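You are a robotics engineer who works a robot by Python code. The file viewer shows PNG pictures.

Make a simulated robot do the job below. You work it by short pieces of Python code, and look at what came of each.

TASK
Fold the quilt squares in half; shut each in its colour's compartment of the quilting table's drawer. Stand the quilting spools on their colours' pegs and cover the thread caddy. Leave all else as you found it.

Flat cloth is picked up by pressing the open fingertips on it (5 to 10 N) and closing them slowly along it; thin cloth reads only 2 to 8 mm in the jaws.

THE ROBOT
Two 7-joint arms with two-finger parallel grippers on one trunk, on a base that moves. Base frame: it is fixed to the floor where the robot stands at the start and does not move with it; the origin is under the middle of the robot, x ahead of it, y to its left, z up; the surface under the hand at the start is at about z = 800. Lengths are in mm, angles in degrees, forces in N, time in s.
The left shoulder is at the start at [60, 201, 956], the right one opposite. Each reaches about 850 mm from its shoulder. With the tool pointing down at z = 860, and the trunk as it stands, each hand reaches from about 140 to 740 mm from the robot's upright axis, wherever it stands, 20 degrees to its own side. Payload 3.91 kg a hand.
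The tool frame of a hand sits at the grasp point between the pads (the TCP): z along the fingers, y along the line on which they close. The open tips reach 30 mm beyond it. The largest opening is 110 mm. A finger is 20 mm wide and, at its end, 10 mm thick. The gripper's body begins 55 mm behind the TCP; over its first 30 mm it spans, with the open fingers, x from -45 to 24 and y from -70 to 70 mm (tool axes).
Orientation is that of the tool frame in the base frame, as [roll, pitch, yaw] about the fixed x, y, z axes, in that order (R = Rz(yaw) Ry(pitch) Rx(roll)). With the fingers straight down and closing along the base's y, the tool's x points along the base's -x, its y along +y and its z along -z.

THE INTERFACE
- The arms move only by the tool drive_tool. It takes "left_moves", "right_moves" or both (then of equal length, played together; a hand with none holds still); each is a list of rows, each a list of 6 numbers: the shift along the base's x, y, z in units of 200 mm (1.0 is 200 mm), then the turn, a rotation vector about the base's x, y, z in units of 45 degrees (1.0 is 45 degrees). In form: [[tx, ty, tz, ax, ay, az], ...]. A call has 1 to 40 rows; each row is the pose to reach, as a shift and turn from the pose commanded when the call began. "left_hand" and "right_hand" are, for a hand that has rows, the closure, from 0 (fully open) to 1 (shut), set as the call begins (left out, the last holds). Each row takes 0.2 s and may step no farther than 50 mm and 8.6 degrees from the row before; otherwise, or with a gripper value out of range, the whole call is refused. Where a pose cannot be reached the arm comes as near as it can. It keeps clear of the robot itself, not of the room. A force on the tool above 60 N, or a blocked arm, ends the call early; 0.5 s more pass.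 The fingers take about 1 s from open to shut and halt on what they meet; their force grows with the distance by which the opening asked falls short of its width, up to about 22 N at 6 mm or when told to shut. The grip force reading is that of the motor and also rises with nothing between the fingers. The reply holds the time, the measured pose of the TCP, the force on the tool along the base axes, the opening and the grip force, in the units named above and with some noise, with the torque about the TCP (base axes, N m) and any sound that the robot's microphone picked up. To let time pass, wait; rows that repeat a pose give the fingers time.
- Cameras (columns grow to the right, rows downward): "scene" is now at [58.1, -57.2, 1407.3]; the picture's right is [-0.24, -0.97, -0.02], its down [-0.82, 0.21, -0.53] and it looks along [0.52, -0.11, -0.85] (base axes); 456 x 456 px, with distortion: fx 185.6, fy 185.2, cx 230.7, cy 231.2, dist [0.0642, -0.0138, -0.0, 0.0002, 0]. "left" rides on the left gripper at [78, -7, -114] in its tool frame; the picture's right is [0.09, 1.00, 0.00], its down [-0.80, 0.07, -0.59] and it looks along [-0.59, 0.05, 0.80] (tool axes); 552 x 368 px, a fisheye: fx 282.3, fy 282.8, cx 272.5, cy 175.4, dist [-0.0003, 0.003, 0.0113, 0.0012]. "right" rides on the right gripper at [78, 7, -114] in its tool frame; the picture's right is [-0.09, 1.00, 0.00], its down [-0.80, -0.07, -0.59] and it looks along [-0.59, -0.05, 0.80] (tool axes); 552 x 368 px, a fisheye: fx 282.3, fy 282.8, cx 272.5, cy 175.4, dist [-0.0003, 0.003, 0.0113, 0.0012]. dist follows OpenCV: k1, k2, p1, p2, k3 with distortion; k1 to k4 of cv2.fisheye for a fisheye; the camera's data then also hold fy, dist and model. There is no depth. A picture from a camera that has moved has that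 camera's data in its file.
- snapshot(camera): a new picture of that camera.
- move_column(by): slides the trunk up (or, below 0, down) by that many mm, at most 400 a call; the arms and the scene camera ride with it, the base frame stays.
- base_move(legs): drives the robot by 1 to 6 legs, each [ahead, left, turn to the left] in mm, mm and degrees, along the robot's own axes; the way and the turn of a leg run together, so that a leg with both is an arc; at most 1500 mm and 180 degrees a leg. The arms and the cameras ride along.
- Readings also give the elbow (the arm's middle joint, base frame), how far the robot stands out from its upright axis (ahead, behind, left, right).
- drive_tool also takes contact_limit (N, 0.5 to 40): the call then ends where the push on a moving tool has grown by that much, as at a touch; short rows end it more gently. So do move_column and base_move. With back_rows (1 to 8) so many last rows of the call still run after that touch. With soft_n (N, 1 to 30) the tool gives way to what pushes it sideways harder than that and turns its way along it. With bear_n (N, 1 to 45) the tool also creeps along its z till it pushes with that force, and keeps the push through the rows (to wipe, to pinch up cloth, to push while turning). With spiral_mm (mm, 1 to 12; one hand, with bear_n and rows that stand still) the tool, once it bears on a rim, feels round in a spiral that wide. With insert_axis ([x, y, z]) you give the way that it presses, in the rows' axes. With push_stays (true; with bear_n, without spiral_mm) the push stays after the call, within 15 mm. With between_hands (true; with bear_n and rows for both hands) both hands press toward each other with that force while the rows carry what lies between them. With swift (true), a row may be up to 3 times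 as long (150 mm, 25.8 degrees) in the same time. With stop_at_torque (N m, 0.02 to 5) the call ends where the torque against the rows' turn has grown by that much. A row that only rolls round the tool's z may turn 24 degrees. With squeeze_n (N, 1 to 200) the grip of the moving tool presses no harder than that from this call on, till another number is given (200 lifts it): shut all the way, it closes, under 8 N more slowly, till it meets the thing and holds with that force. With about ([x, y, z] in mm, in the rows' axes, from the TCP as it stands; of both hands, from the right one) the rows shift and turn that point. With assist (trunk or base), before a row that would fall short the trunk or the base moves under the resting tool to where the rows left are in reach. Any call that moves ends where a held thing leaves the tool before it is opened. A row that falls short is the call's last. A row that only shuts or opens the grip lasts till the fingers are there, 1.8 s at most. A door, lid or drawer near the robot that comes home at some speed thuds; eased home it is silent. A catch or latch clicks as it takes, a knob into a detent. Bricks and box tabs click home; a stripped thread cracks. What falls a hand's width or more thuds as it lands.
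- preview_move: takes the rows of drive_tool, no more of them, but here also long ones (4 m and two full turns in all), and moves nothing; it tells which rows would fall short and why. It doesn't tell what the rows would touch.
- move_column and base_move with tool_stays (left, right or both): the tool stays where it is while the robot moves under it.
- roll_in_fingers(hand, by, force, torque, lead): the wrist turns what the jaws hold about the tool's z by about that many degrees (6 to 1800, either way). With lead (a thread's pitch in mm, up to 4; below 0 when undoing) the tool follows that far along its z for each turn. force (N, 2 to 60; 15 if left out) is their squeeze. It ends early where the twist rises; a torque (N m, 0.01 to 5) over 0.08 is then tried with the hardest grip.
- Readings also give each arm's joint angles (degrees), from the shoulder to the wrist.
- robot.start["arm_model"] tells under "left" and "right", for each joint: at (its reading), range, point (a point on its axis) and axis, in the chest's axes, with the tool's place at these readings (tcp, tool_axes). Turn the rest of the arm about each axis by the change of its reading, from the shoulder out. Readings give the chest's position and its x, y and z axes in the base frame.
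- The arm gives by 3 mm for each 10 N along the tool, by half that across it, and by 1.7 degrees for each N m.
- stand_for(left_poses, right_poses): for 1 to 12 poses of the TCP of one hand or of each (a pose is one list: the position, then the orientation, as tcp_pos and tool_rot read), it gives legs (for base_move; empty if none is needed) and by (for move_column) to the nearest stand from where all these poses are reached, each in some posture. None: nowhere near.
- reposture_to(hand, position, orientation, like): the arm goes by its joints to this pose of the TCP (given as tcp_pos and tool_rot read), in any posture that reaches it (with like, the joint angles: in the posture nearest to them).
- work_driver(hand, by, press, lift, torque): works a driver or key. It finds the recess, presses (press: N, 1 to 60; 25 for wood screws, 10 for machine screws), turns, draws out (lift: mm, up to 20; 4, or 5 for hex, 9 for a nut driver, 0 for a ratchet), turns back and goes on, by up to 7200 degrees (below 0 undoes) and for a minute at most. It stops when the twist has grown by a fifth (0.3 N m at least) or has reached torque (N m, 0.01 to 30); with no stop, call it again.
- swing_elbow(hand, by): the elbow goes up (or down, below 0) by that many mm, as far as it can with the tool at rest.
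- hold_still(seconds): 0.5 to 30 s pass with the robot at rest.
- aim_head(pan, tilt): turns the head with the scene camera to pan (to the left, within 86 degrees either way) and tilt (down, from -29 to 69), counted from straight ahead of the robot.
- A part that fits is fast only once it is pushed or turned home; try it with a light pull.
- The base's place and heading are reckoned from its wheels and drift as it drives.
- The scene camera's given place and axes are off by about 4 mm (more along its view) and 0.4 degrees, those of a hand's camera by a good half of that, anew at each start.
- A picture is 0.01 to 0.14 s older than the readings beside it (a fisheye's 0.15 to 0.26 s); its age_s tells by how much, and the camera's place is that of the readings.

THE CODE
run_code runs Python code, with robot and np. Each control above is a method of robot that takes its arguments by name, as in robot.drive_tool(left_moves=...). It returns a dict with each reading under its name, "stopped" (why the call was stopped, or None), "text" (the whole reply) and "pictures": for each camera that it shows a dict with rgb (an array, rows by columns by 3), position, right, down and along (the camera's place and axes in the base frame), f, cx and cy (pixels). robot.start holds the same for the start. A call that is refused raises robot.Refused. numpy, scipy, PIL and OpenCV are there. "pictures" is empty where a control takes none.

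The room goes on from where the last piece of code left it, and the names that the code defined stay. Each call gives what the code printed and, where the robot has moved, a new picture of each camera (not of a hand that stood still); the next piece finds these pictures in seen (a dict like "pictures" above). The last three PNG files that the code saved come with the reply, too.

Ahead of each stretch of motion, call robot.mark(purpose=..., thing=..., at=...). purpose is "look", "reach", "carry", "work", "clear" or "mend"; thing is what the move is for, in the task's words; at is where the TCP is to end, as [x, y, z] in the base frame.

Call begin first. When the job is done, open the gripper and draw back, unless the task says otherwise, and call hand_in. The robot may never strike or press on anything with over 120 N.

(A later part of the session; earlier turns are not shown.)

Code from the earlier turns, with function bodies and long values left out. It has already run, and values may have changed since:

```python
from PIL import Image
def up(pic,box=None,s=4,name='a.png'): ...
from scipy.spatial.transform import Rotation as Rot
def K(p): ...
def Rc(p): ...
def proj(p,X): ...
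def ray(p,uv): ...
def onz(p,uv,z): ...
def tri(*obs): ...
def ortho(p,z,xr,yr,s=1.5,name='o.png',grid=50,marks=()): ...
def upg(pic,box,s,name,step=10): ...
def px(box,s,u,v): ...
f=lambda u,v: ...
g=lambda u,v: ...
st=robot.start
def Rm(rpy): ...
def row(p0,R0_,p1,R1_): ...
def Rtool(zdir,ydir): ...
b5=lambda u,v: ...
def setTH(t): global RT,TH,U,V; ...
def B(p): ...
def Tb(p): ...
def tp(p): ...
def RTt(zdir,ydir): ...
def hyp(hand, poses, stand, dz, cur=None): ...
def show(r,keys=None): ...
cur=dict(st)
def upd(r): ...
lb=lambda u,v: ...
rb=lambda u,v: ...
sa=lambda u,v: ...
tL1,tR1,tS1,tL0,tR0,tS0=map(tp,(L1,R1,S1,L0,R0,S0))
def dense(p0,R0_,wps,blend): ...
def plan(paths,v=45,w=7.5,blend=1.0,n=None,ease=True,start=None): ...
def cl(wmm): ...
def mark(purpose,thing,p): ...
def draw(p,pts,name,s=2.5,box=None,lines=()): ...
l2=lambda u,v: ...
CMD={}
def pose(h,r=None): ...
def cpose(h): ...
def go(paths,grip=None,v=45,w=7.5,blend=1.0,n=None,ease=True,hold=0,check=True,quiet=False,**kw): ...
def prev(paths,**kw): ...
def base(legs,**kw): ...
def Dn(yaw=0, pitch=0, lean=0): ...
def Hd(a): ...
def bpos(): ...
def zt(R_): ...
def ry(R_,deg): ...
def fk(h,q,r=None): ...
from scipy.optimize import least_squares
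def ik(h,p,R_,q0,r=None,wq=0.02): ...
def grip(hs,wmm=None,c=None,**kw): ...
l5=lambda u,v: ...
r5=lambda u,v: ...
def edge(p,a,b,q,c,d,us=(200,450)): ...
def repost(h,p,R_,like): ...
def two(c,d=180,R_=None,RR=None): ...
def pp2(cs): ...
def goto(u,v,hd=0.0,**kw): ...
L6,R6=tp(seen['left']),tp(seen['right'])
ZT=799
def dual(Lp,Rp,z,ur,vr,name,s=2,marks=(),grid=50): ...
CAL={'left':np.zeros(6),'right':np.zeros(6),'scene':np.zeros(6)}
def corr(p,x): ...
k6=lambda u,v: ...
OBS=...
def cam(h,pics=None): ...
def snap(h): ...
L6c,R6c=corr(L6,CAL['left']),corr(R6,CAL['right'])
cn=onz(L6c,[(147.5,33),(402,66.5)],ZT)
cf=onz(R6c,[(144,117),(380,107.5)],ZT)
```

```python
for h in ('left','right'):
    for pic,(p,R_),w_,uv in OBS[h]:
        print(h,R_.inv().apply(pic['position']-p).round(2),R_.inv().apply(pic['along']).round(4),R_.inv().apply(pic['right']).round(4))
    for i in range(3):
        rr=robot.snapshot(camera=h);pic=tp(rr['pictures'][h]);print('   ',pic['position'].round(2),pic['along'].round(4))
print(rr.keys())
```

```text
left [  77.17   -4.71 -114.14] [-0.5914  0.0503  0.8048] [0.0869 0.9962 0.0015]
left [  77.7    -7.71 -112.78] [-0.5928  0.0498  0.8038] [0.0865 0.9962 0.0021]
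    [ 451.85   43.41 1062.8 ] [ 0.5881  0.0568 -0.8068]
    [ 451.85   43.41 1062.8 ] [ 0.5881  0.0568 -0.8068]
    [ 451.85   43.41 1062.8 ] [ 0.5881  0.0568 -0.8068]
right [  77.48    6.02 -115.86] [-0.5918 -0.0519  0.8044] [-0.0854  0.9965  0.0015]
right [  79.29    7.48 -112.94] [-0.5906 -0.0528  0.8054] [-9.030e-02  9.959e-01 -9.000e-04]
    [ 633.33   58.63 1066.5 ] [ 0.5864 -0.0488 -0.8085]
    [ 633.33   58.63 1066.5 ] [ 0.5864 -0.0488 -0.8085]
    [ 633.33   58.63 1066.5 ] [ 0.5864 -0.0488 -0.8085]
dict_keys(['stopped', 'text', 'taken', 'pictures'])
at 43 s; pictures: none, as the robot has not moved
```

```python
def toolcam(h,pic):
    sg=1 if h=='left' else -1
    al=np.array([-0.5916,0.0514*sg,0.8046]);al/=np.linalg.norm(al);rt=np.array([0.0872*sg,0.9962,0.0]);rt-=al*(rt@al);rt/=np.linalg.norm(rt)
    q=dict(pic);q.update(position=np.array([78,-7*sg,-114.]),along=al,right=rt,down=np.cross(al,rt));return q
for h in OBS:
    def fn(x):
        o=[]
        for pic,_,w_,uv in OBS[h]:
            hw=w_/2+x[6]
            X=np.array(([10,-hw,30],[-10,-hw,30],[10,hw,30],[-10,hw,30]))
            o+=list((proj(corr(toolcam(h,pic),x[:6]),X)-np.array(uv)).ravel())
        return np.r_[o,x[:3]/2.5,x[3:6]/0.28,x[6]/1]
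    s_=least_squares(fn,np.zeros(7));CAL[h]=s_.x[:6];print(h,s_.x.round(2),s_.fun[:16].round(1))
L6c,R6c=corr(L6,CAL['left']),corr(R6,CAL['right'])
cn=onz(L6c,[(147.5,33),(402,66.5)],ZT);cf=onz(R6c,[(144,117),(380,107.5)],ZT)
print(cn.round(1),cf.round(1),cn.mean(0),cf.mean(0))
def midline(cn,cf,ins=36):
    a,b=cn.mean(0),cf.mean(0);d=(b-a)/np.linalg.norm(b-a);m=(a+b)/2
    return m-d*90,m+d*90,np.degrees(np.arctan2(d[1],d[0]))
pn,pf,yw=midline(cn,cf);print(pn,pf,yw)
Z=lambda p,z:np.array([p[0],p[1],z],float)
mark('reach','purple quilt square',Z(pn,830))
r=go({'left':[(Z(pn,840),Dn(yw))],'right':[(Z(pf,840),Dn(yw))]},v=35)
```

```text
right [ 2.71  2.85  0.1  -0.14  0.04  0.24  0.98] [-0.1 -0.7  0.6 -0.7 -0.1 -0.4  0.7 -0.3 -0.3 -1.1  0.   1.5 -0.1  0.2
 -0.7  1.9]
left [ 1.28  0.79 -0.06 -0.11  0.06  0.29  0.8 ] [-0.2 -0.2 -0.3 -0.7  0.4 -1.4 -0.1 -1.5  0.2 -0.2  0.7  0.4 -0.5 -1.
 -0.   4.8]
[[488.9 -70.3 799. ]
 [499.4 180.6 799. ]] [[740.5 -90.  799. ]
 [752.4 166.8 799. ]] [494.19322976  55.15380975 799.        ] [746.4381197  38.3797934 799.       ]
[530.51401204  52.73851643 799.        ] [710.11733742  40.79508671 799.        ] -3.8045068915856204
left: uvz [528.3  53.4 843.2] rpy [179.9  -0.4 176.1] F [-0.3  0.2  0. ] w 53.8 g 0.1 q [-33.0, 61.0, -10.3, 102.1, -22.7, 26.7, 43.6]
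right: uvz [709.2  40.9 840.1] rpy [-179.9    0.2  176.5] F [-0.  -0.5 -0.9] w 53.9 g 0.0 q [-20.0, 74.6, -7.3, 58.8, -16.6, 51.7, 32.4]
base uv [75.1 47.8] hd 1.0 trunk [-571.0, 19.0] t 44.9
stopped: None
left joints allow a turn about the tool's z of: [240.0, -190.0]
right joints allow a turn about the tool's z of: [160.0, -210.0]
stops so far: 1, the hardest at 73 N
at 45 s; pictures: scene, right, left
```

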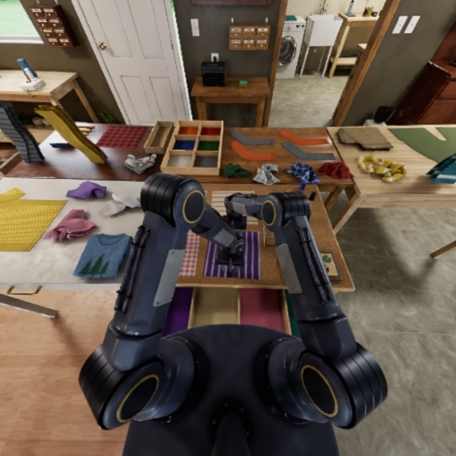

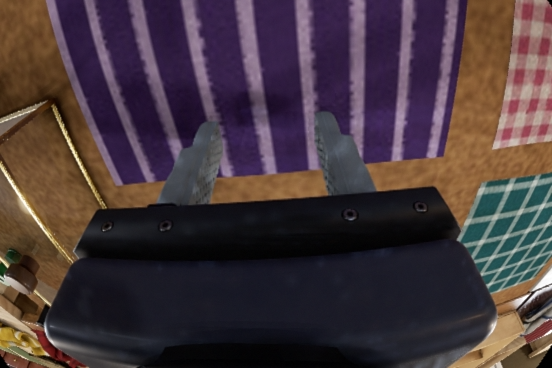

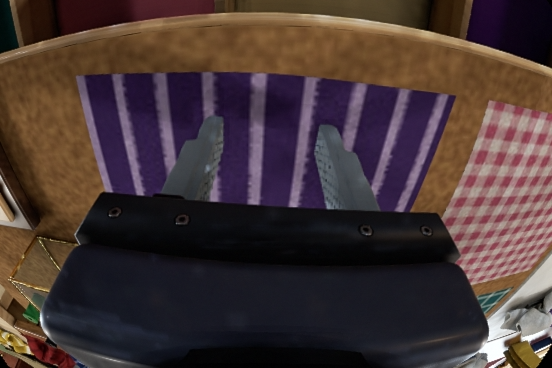

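```python
Lc,Rcam=cam('left'),cam('right')
cn2=onz(Lc,[(76.5,75.5),(456,95)],ZT);cf2=onz(Rcam,[(116,186),(444,156.5)],ZT)
print(cn2.round(1),cf2.round(1),midline(cn2,cf2))
print(tri((Lc,(76.5,75.5)),(L6c,(147.5,33))),tri((Lc,(456,95)),(L6c,(402,66.5))),tri((Rcam,(116,186)),(R6c,(144,117))),tri((Rcam,(444,156.5)),(R6c,(380,107.5))))
pn2,pf2,_=midline(cn2,cf2)
if np.abs(pn2-pn).max()<4 and np.abs(pf2-pf).max()<4:
    mark('work','purple quilt square',Z(pn,829))
    r=go({'left':[(Z(pn,835),Dn(yw))],'right':[(Z(pf,833),Dn(yw))]},n=1,hold=4,bear_n=7)
    print(r['text'])
```

```text
[[488.  -74.3 799. ]
 [499.7 180.3 799. ]] [[741.5 -89.7 799. ]
 [752.2 166.6 799. ]] (array([530.49781756,  50.89092626, 799.        ]), array([710.20145283,  40.56603052, 799.        ]), np.float64(-3.2883212940757605))
(array([486.7, -66.4, 808.6]), [array([0.6, 1.3]), array([-0.3, -0.9])]) (array([499.7, 181. , 798.2]), [array([ 0.1, -0.2]), array([-0.1,  0.1])]) (array([740.5, -89.2, 799.9]), [array([-0.5, -0.4]), array([0.3, 0.3])]) (array([752.7, 167. , 798.4]), [array([ 0. , -0.1]), array([0., 0.])])
left: uvz [528.3  53.6 831.3] rpy [-180.    -0.3  176.2] F [-4.9  0.8 10.2] w 54.0 g 0.4 q [-32.4, 62.9, -10.4, 101.4, -22.6, 25.3, 43.4]
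right: uvz [709.5  41.  831.5] rpy [180.    0.4 176.7] F [ 1.2 -0.4  8.2] w 53.9 g 0.0 q [-19.6, 76.0, -7.4, 57.9, -16.6, 51.0, 32.2]
base uv [75.1 47.8] hd 1.0 trunk [-571.0, 19.0] t 46.2
stopped: None
left_mean force: [-1.98, 1.13, 4.48]
right_mean force: [-0.57, -0.52, 6.7]
left joints allow a turn about the tool's z of: [240.0, -190.0]
right joints allow a turn about the tool's z of: [150.0, -210.0]
stops so far: 1, the hardest at 73 N
time_s: 46.2
left_tcp_pos: [520.9, -103.2, 831.3]
left_tool_rot: [-180.0, -0.3, 159.2]
left_contact_force: [-4.5, 2.2, 10.2]
left_mean force: [-1.98, 1.13, 4.48]
left_wrist_torque: [0.12, 0.05, -0.03]
left_width: 54.0
left_grasp_force: 0.4
left_joint angles: [-32.4, 62.9, -10.4, 101.4, -22.6, 25.3, 43.4]
left_elbow: [414.8, 29.9, 1328.5]
right_tcp_pos: [690.5, -168.2, 831.5]
right_tool_rot: [180.0, 0.4, 159.7]
right_contact_force: [1.0, -0.7, 8.2]
right_mean force: [-0.57, -0.52, 6.7]
right_wrist_torque: [0.03, -0.04, -0.04]
right_width: 53.9
right_grasp_force: 0.0
right_joint angles: [-19.6, 76.0, -7.4, 57.9, -16.6, 51.0, 32.2]
right_elbow: [401.9, -204.2, 1244.0]
left joints allow a turn about the tool's z of: [240.0, -190.0]
right joints allow a turn about the tool's z of: [150.0, -210.0]
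trunk travel left (down, up): [-571.0, 19.0]
robot x, y, heading: [85.8, 23.8, -16.0]
stands out: [690.0, 285.0, 297.0, 292.0]
chest position: [126.8, 9.4, 1132.4]
chest axes: [[0.9589, -0.2808, -0.0409], [0.281, 0.9597, 0.0001], [0.0392, -0.0115, 0.9992]]
head pan, tilt: [0.0, 52.0]
stops so far: 1, the hardest at 73 N
at 46 s; pictures: scene, right, left
```

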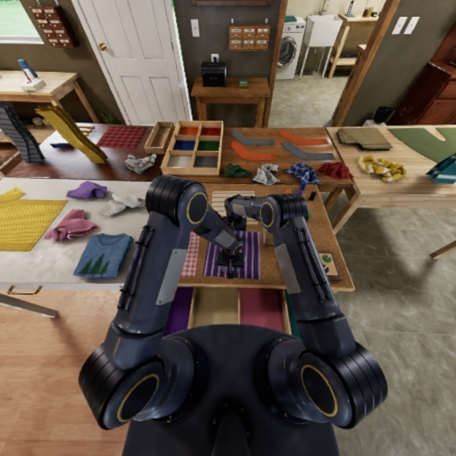

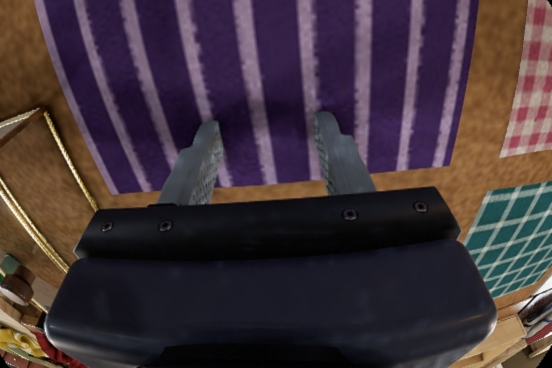

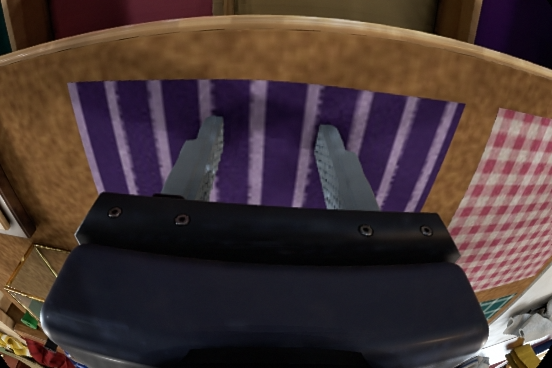

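```python
def still(hs,n,grip=None,**kw):
    if isinstance(hs,str): hs=[hs]
    a={h+'_moves':[[0]*6]*n for h in hs}
    for h,c in (grip or {}).items(): a[h+'_hand']=float(c)
    r=upd(robot.drive_tool(**a,**kw))
    if r['stopped'] or 'bear_n' in kw:
        for h in hs: CMD.pop(h,None)
    show(r);return r
BOTH=['left','right']
r=still(BOTH,8,{'left':1,'right':1},bear_n=7,squeeze_n=20)
```

```text
left: uvz [528.6  54.4 831.5] rpy [-1.80e+02 -1.00e-01  1.76e+02] F [-0.5  0.2  4.9] w 9.7 g 21.4 q [-32.5, 62.9, -10.6, 101.3, -22.7, 25.2, 43.3]
right: uvz [709.7  38.6 830.9] rpy [-179.8   -0.2  176.1] F [-4.2 -2.6  8. ] w 2.0 g 11.4 q [-19.5, 76.2, -7.4, 57.2, -16.4, 51.9, 32.4]
base uv [75.1 47.8] hd 1.0 trunk [-571.0, 19.0] t 49.6
stopped: None
left_mean force: [-0.46, 0.8, 6.98]
right_mean force: [-3.52, -0.45, 6.86]
left joints allow a turn about the tool's z of: [240.0, -190.0]
right joints allow a turn about the tool's z of: [150.0, -210.0]
stops so far: 1, the hardest at 73 N
at 50 s; pictures: scene, right, left
```

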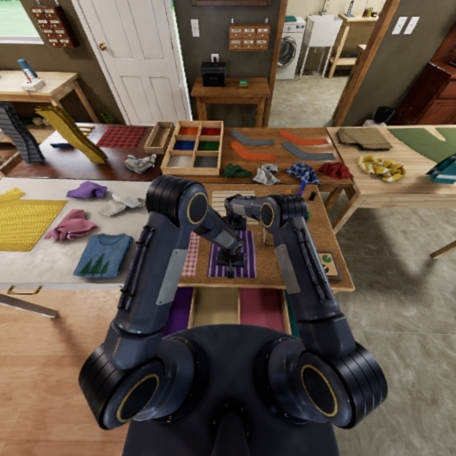

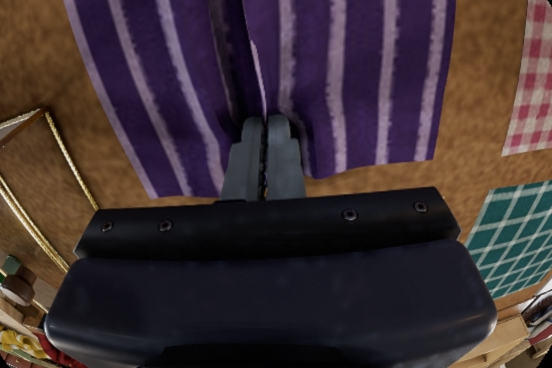

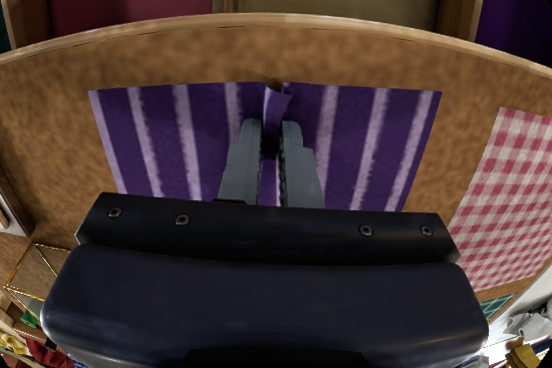

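```python
up(seen['right'],(170,0,380,215),4,'a.png');up(seen['left'],(170,50,380,215),4,'b.png')
mark('work','purple quilt square',Z(pn,965))
pl_,pr_=pose('left')[0],pose('right')[0]
r=go({'left':[(Z(pl_,965),Dn(yw))],'right':[(Z(pr_,965),Dn(yw))]},v=22)
```

```text
left: uvz [527.9  55.9 962.9] rpy [-1.799e+02  1.000e-01  1.761e+02] F [ 0.6 -0.  -0.3] w 9.6 g 20.9 q [-35.7, 43.6, -7.0, 103.9, -20.3, 42.6, 41.5]
right: uvz [707.9  39.3 964.6] rpy [179.6   0.5 176.2] F [-0.1 -0.3  0.7] w 2.0 g 11.5 q [-23.8, 61.4, -6.7, 61.4, -15.4, 62.4, 32.1]
base uv [75.1 47.8] hd 1.0 trunk [-571.0, 19.0] t 51.6
stopped: None
left joints allow a turn about the tool's z of: [240.0, -190.0]
right joints allow a turn about the tool's z of: [160.0, -210.0]
stops so far: 1, the hardest at 73 N
at 52 s; pictures: scene, right, left, a.png, b.png
```

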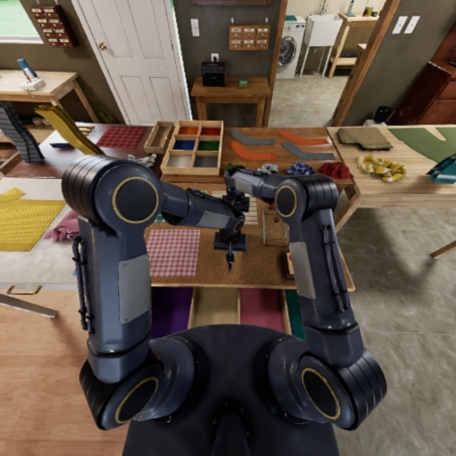

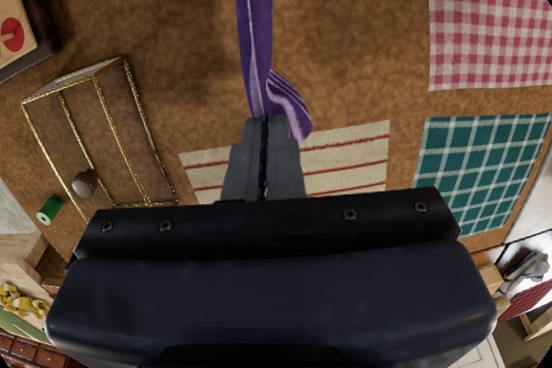

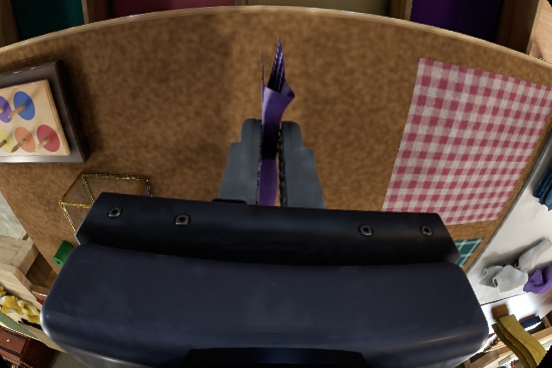

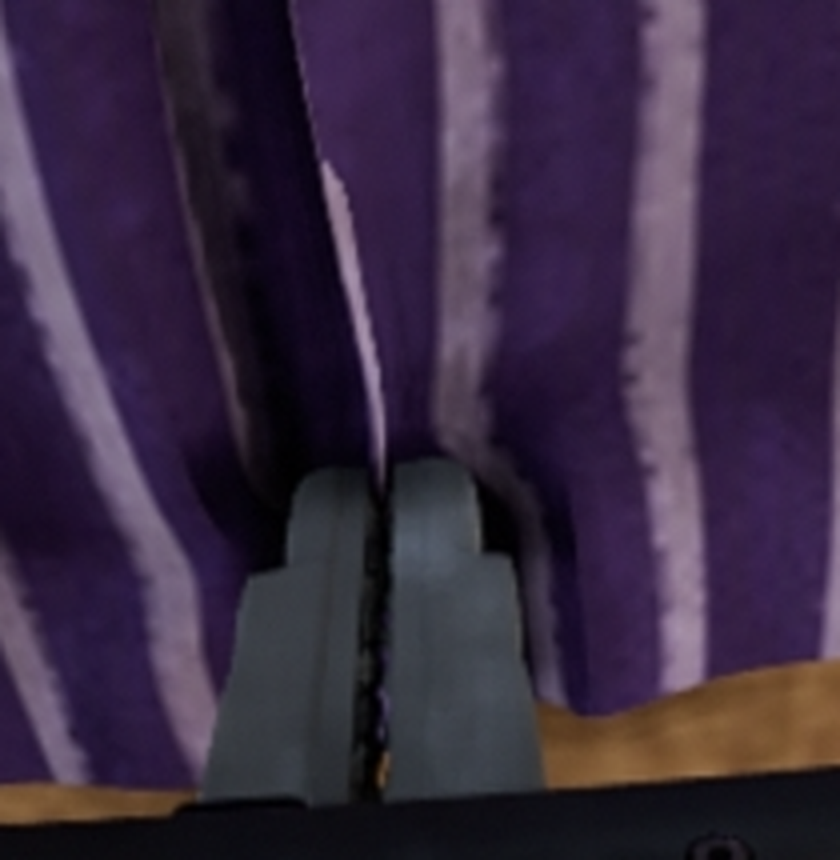

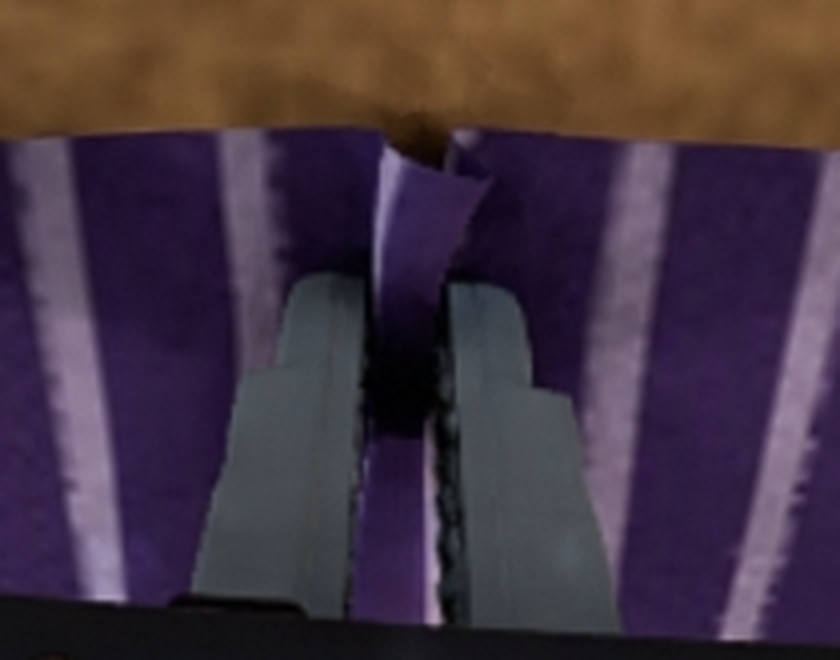

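```python
mark('carry','purple quilt square',[210,270,728])
r=goto(-185,355)
```

```text
left: uvz [274.8 354.7 963.8] rpy [-179.8    0.5  175.1] F [ 0.1 -0.2 -0.9] w 9.6 g 21.6 q [-37.3, 48.6, -7.1, 98.1, -19.9, 45.1, 43.1]
right: uvz [454.5 332.3 962.7] rpy [179.9   0.6 174.7] F [-0.9  0.1 -0.8] w 2.0 g 11.8 q [-19.9, 62.2, -6.1, 60.1, -14.7, 61.9, 28.5]
base uv [-178.7  355.3] hd -0.6 trunk [-571.0, 19.0] t 54.7
stopped: None
stops so far: 1, the hardest at 73 N
at 55 s; pictures: scene, right, left
```

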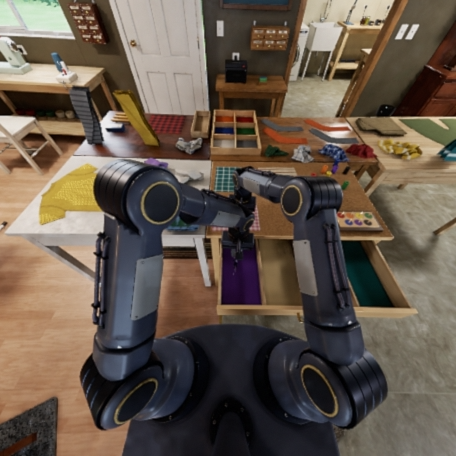

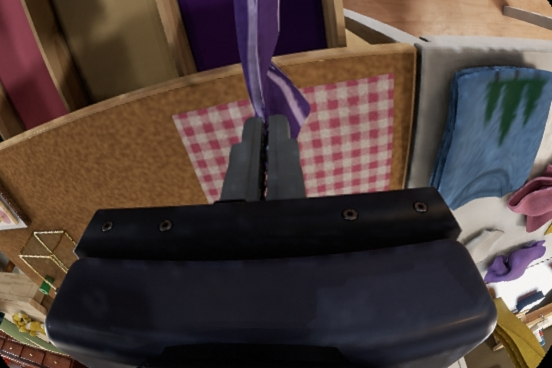

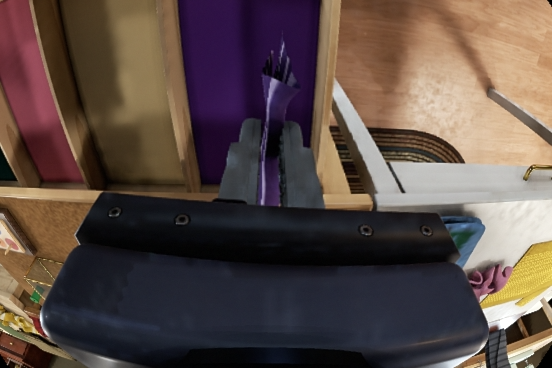

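```python
Lc,Rcam,Sc=cam('left'),cam('right'),cam('scene')
dual(Lc,Rcam,686,(100,520),(120,480),'a.png',1.8)
dual(Lc,Rcam,800,(300,600),(120,480),'b.png',1.8)
up(seen['left'],(220,0,340,140),6,'c.png')
print('wall top',onz(Lc,[(340,5),(332,80),(320,180)],755).round(0),onz(Rcam,[(343,0),(345,45)],755).round(0))
```

```text
wall top [[207. 431. 755.]
 [298. 429. 755.]
 [449. 427. 755.]] [[397. 424. 755.]
 [450. 420. 755.]]
at 55 s; pictures: a.png, b.png, c.png
```

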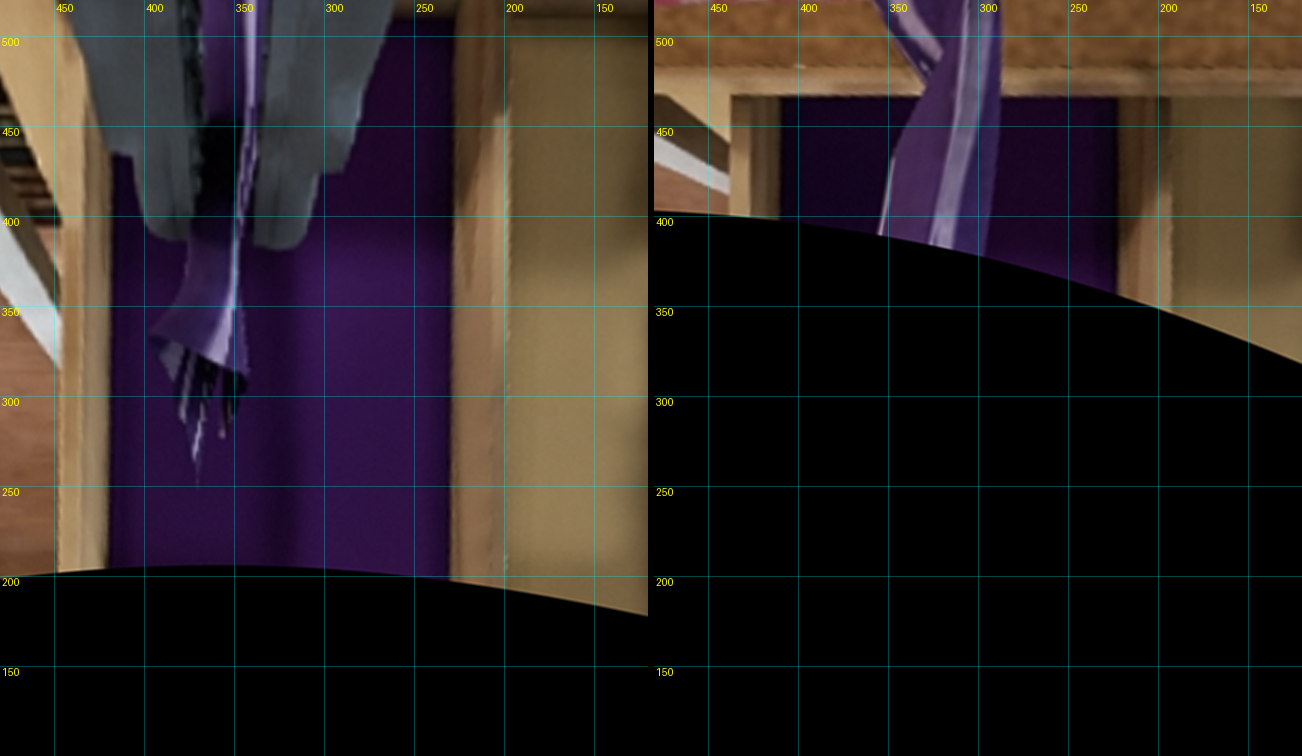

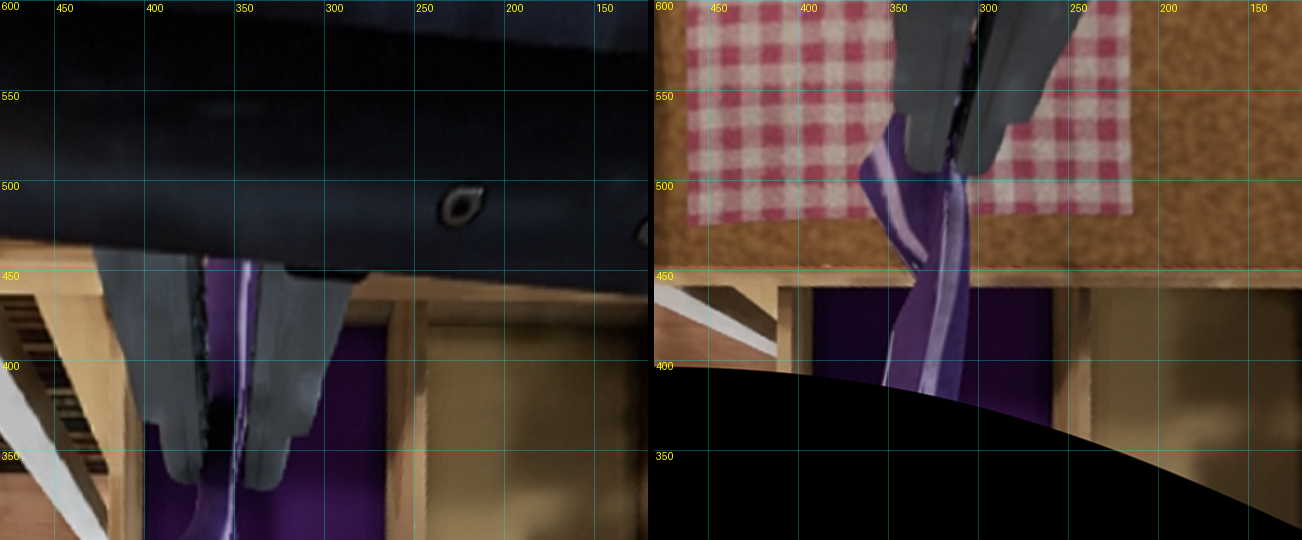

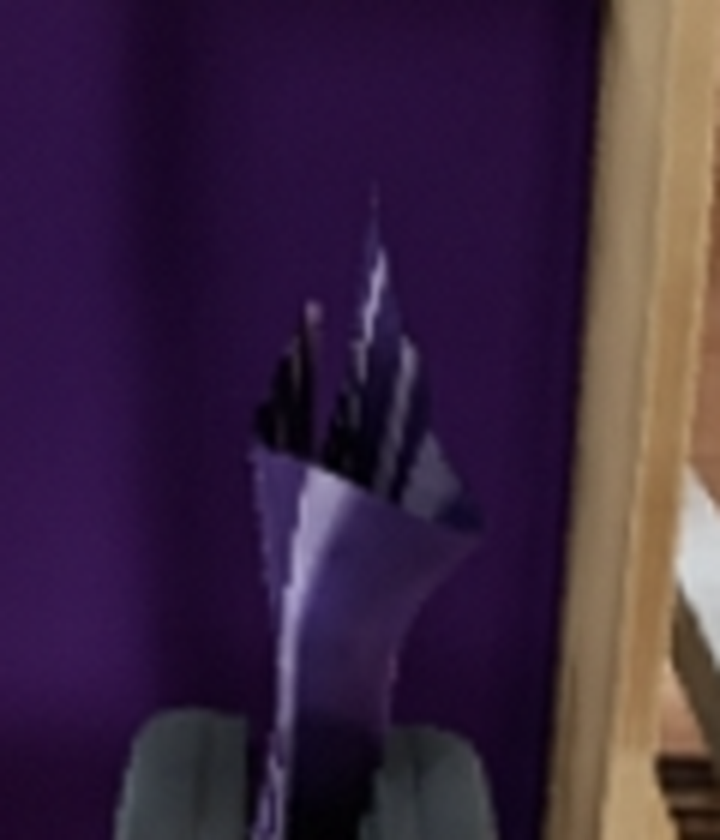

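```python
ZF=686
def tipwp(u,v,h,lean,yaw=0,d=180):
    R_=Dn(yaw,lean=lean);a=np.array([np.cos(np.radians(yaw)),np.sin(np.radians(yaw)),0])*d/2
    c=np.array([u,v,ZF+h])-zt(R_)*30
    return (c-a,R_),(c+a,R_)
def laypath(u,v0,sg,yaw=0,L=102,d=180):
    W=[tipwp(u,v0+sg*dv,h,sg*ln,yaw,d) for dv,h,ln in ((0,L+28,0),(4,L+4,0),(38,L-13,6),(76,50,18),(108,17,30))]
    return {'left':[w[0] for w in W],'right':[w[1] for w in W]}
pl_,pr_=pose('left')[0],pose('right')[0];dd=np.linalg.norm(pl_-pr_);print(dd)
LP=laypath(287,389,-1,-1,d=180)
first={'left':[(np.array([205,385,900.]),Dn(-2)),LP['left'][0]],'right':[(np.array([385,379,900.]),Dn(-2)),LP['right'][0]]}
print(prev({h:first[h]+LP[h][1:] for h in BOTH}))
r=go(first,v=30)
```

```text
181.11129175178442
every row is in reach
left: uvz [196.4 392.2 845.9] rpy [-179.8    0.2  178.8] F [-0.8 -0.1  0.3] w 9.6 g 21.5 q [-41.3, 60.1, -15.5, 115.7, -20.7, 16.2, 51.9]
right: uvz [376.3 385.7 847.3] rpy [179.7   0.2 178.8] F [-0.1  0.2  0.4] w 2.0 g 11.1 q [-25.2, 69.8, -7.1, 75.3, -16.6, 41.7, 35.4]
base uv [-178.6  355.3] hd -0.7 trunk [-571.0, 19.0] t 58.9
stopped: None
left joints allow a turn about the tool's z of: [260.0, -200.0]
right joints allow a turn about the tool's z of: [130.0, -230.0]
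stops so far: 1, the hardest at 73 N
at 59 s; pictures: scene, right, left
```

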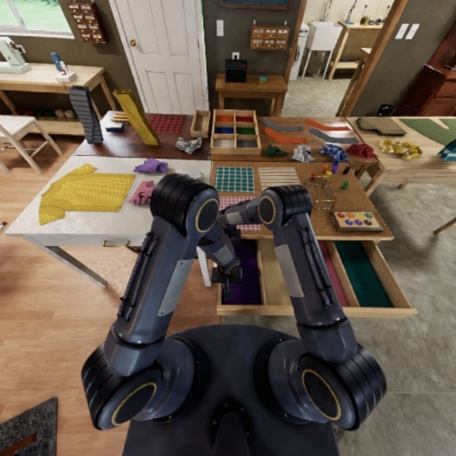

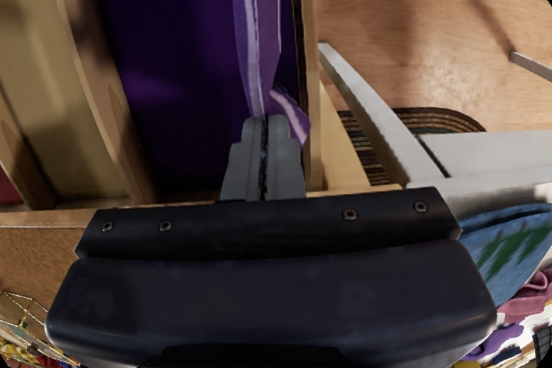

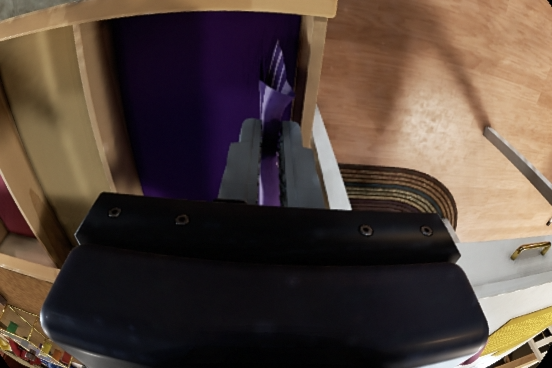

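```python
r=go({h:LP[h][1:] for h in BOTH},v=14,w=4,blend=1.2)
```

```text
left: uvz [198.  268.  730.3] rpy [1.500e+02 1.000e-01 1.789e+02] F [-0.4  0.2 -0.3] w 9.6 g 21.8 q [-57.4, 100.1, -16.9, 65.1, -14.7, 58.2, 66.5]
right: uvz [376.3 264.5 729.1] rpy [150.    0.2 178.7] F [-0.   0.1  0.4] w 2.0 g 11.8 q [20.5, 79.4, 17.7, 74.2, -12.5, 29.1, -6.2]
base uv [-178.6  355.3] hd -0.7 trunk [-571.0, 19.0] t 63.1
stopped: None
left joints allow a turn about the tool's z of: [260.0, -110.0]
right joints allow a turn about the tool's z of: [210.0, -190.0]
stops so far: 1, the hardest at 73 N
at 63 s; pictures: scene, right, left
```

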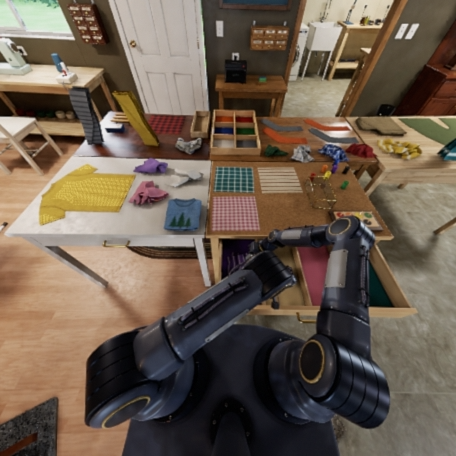

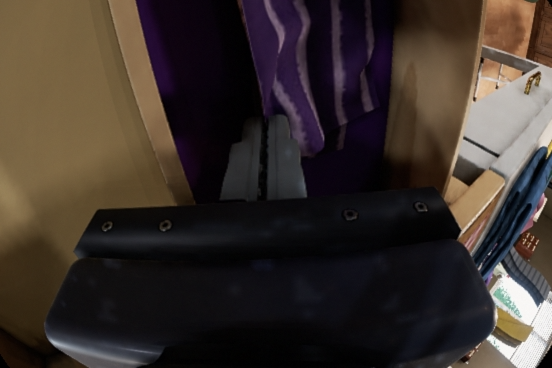

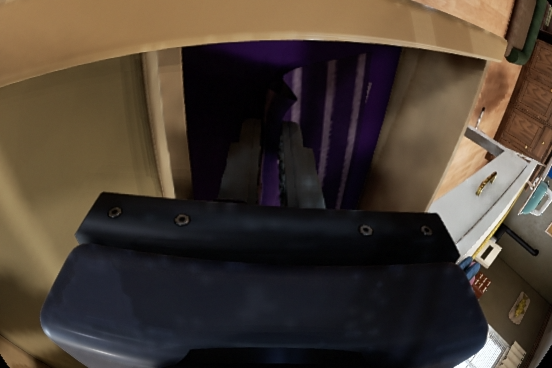

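```python
def bright(p,gm=0.55):
    q=dict(p);q['rgb']=(255*(np.asarray(p['rgb'])/255.)**gm).astype(np.uint8);return q
Lc,Rcam=bright(cam('left')),bright(cam('right'))
dual(Lc,Rcam,690,(100,480),(190,450),'a.png',2.4)
up(Rcam,(180,0,430,215),4,'b.png');up(Lc,(180,20,430,215),4,'c.png')
```

```text
at 63 s; pictures: a.png, b.png, c.png
```

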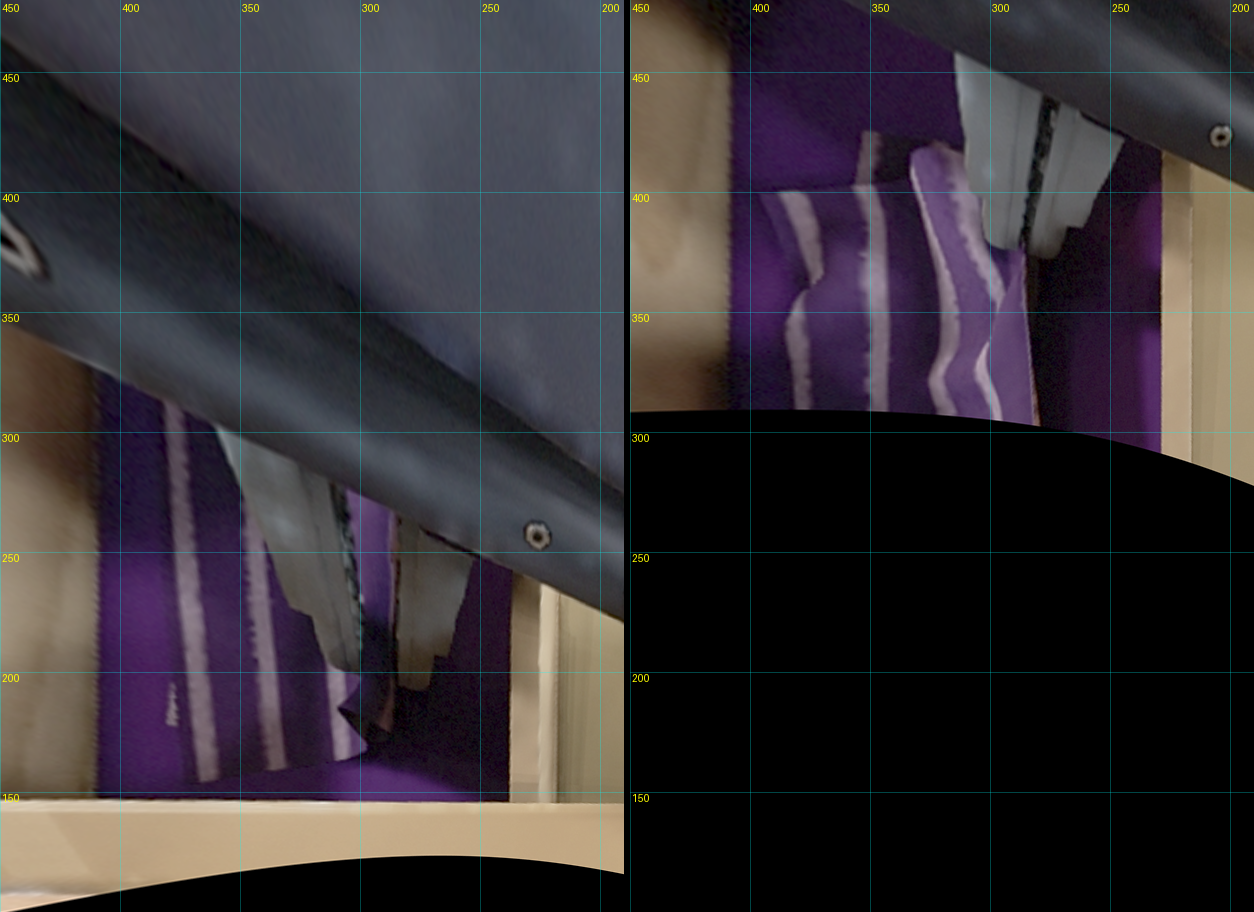

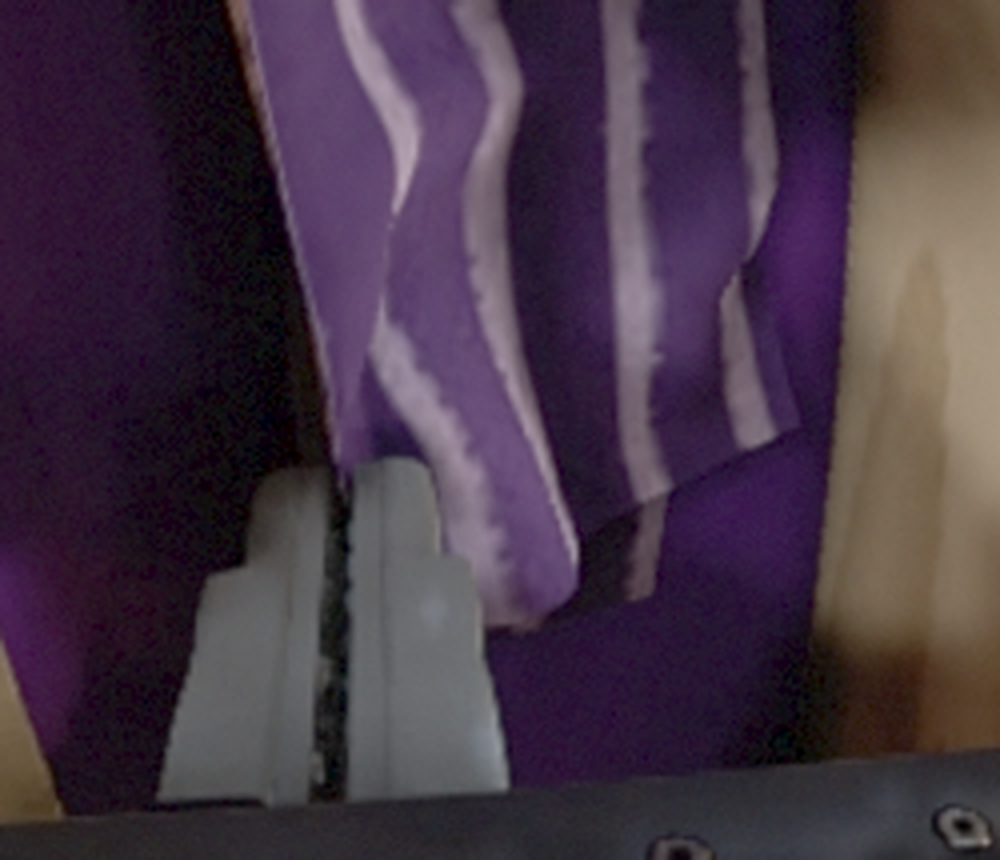

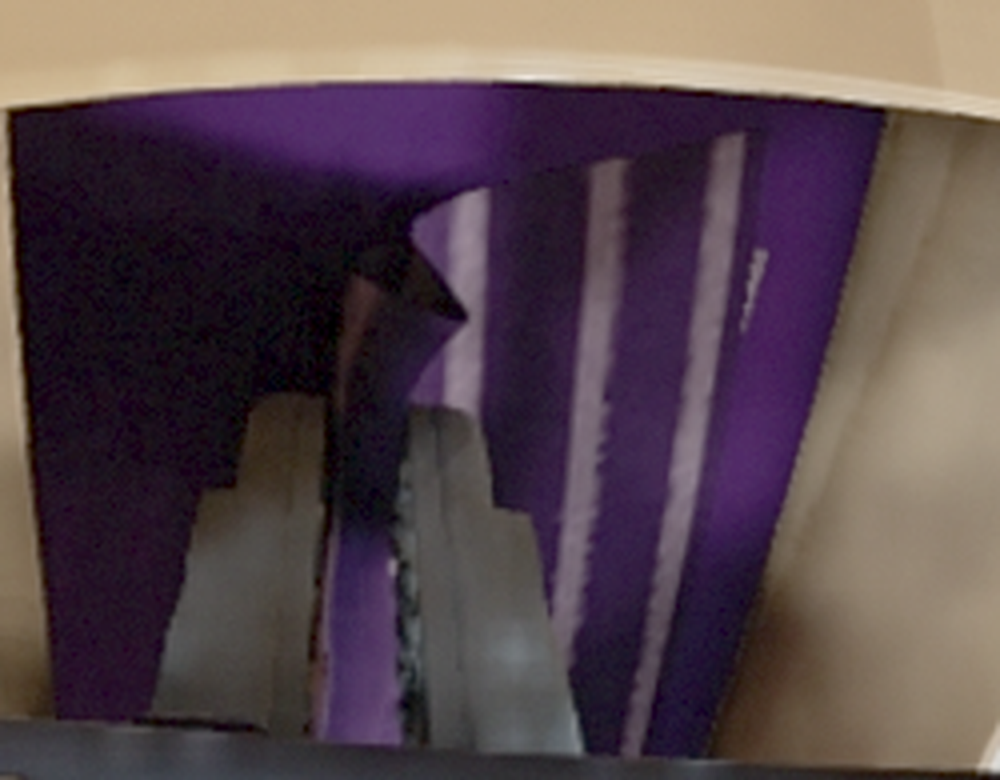

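```python
mark('clear','purple quilt square',[197,245,900])
r=grip(BOTH,24)
def outpath(z=900,dv=0):
    o={}
    for h in BOTH:
        p,R_=cpose(h);q=p-zt(R_)*55
        o[h]=[(q,R_),(np.array([q[0],q[1]+dv,z]),Dn())]
    return o
if r['stopped'] is None: r=go(outpath(900,20),v=30,w=6)
```

```text
left: uvz [197.7 268.1 730.4] rpy [1.502e+02 1.000e-01 1.788e+02] F [ 0.7 -0.3  0. ] w 23.7 g 0.1 q [-57.5, 100.0, -16.8, 65.3, -14.7, 58.0, 66.5]
right: uvz [376.5 264.6 728.8] rpy [149.8   0.2 178.7] F [-0.5  0.   0. ] w 23.7 g 0.1 q [20.7, 79.5, 17.9, 74.2, -12.5, 29.1, -6.4]
base uv [-178.6  355.3] hd -0.7 trunk [-571.0, 19.0] t 64.0
stopped: None
left_mean force: [-0.11, -0.44, -0.1]
right_mean force: [-0.13, 0.0, -0.01]
left joints allow a turn about the tool's z of: [260.0, -110.0]
right joints allow a turn about the tool's z of: [210.0, -190.0]
stops so far: 1, the hardest at 73 N
left: uvz [196.  260.8 899.3] rpy [1.800e+02 1.000e-01 1.799e+02] F [ 0.7  0.2 -0.4] w 23.7 g 0.2 q [-53.4, 62.4, -10.5, 97.9, -11.2, 35.5, 57.7]
right: uvz [376.2 257.9 901.1] rpy [ 179.8    0.2 -179.9] F [-0.9  0.5 -0.1] w 23.7 g 0.0 q [-12.6, 54.4, -5.6, 86.9, -21.1, 41.9, 24.3]
base uv [-178.6  355.3] hd -0.7 trunk [-571.0, 19.0] t 66.6
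stopped: None
left joints allow a turn about the tool's z of: [260.0, -170.0]
right joints allow a turn about the tool's z of: [170.0, -220.0]
stops so far: 1, the hardest at 73 N
at 67 s; pictures: scene, right, left
```

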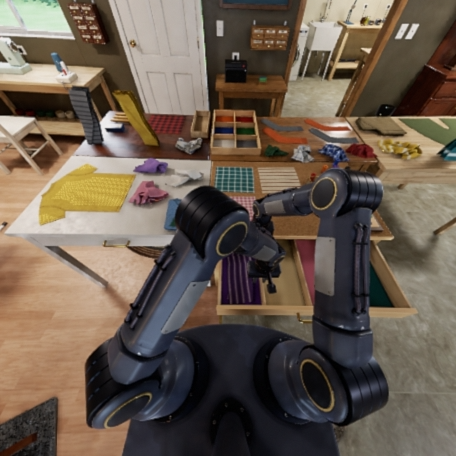

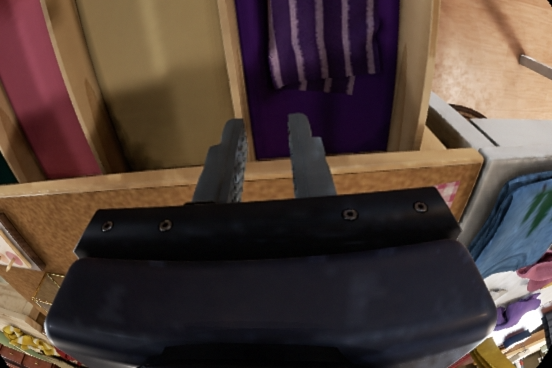

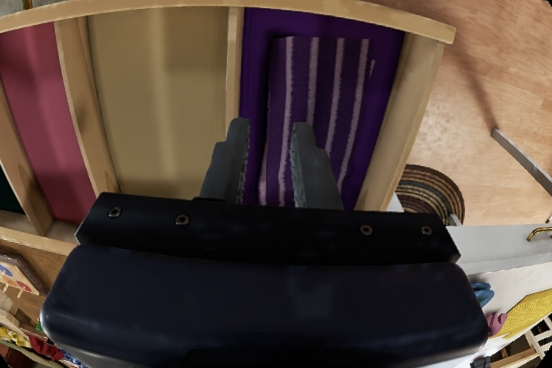

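```python
Lc,Rcam=bright(cam('left')),bright(cam('right'))
dual(Lc,Rcam,690,(100,480),(190,450),'a.png',2.4)
up(Rcam,(230,0,430,130),6,'b.png');up(Lc,(230,10,430,215),4.5,'c.png')
```

```text
at 67 s; pictures: a.png, b.png, c.png
```

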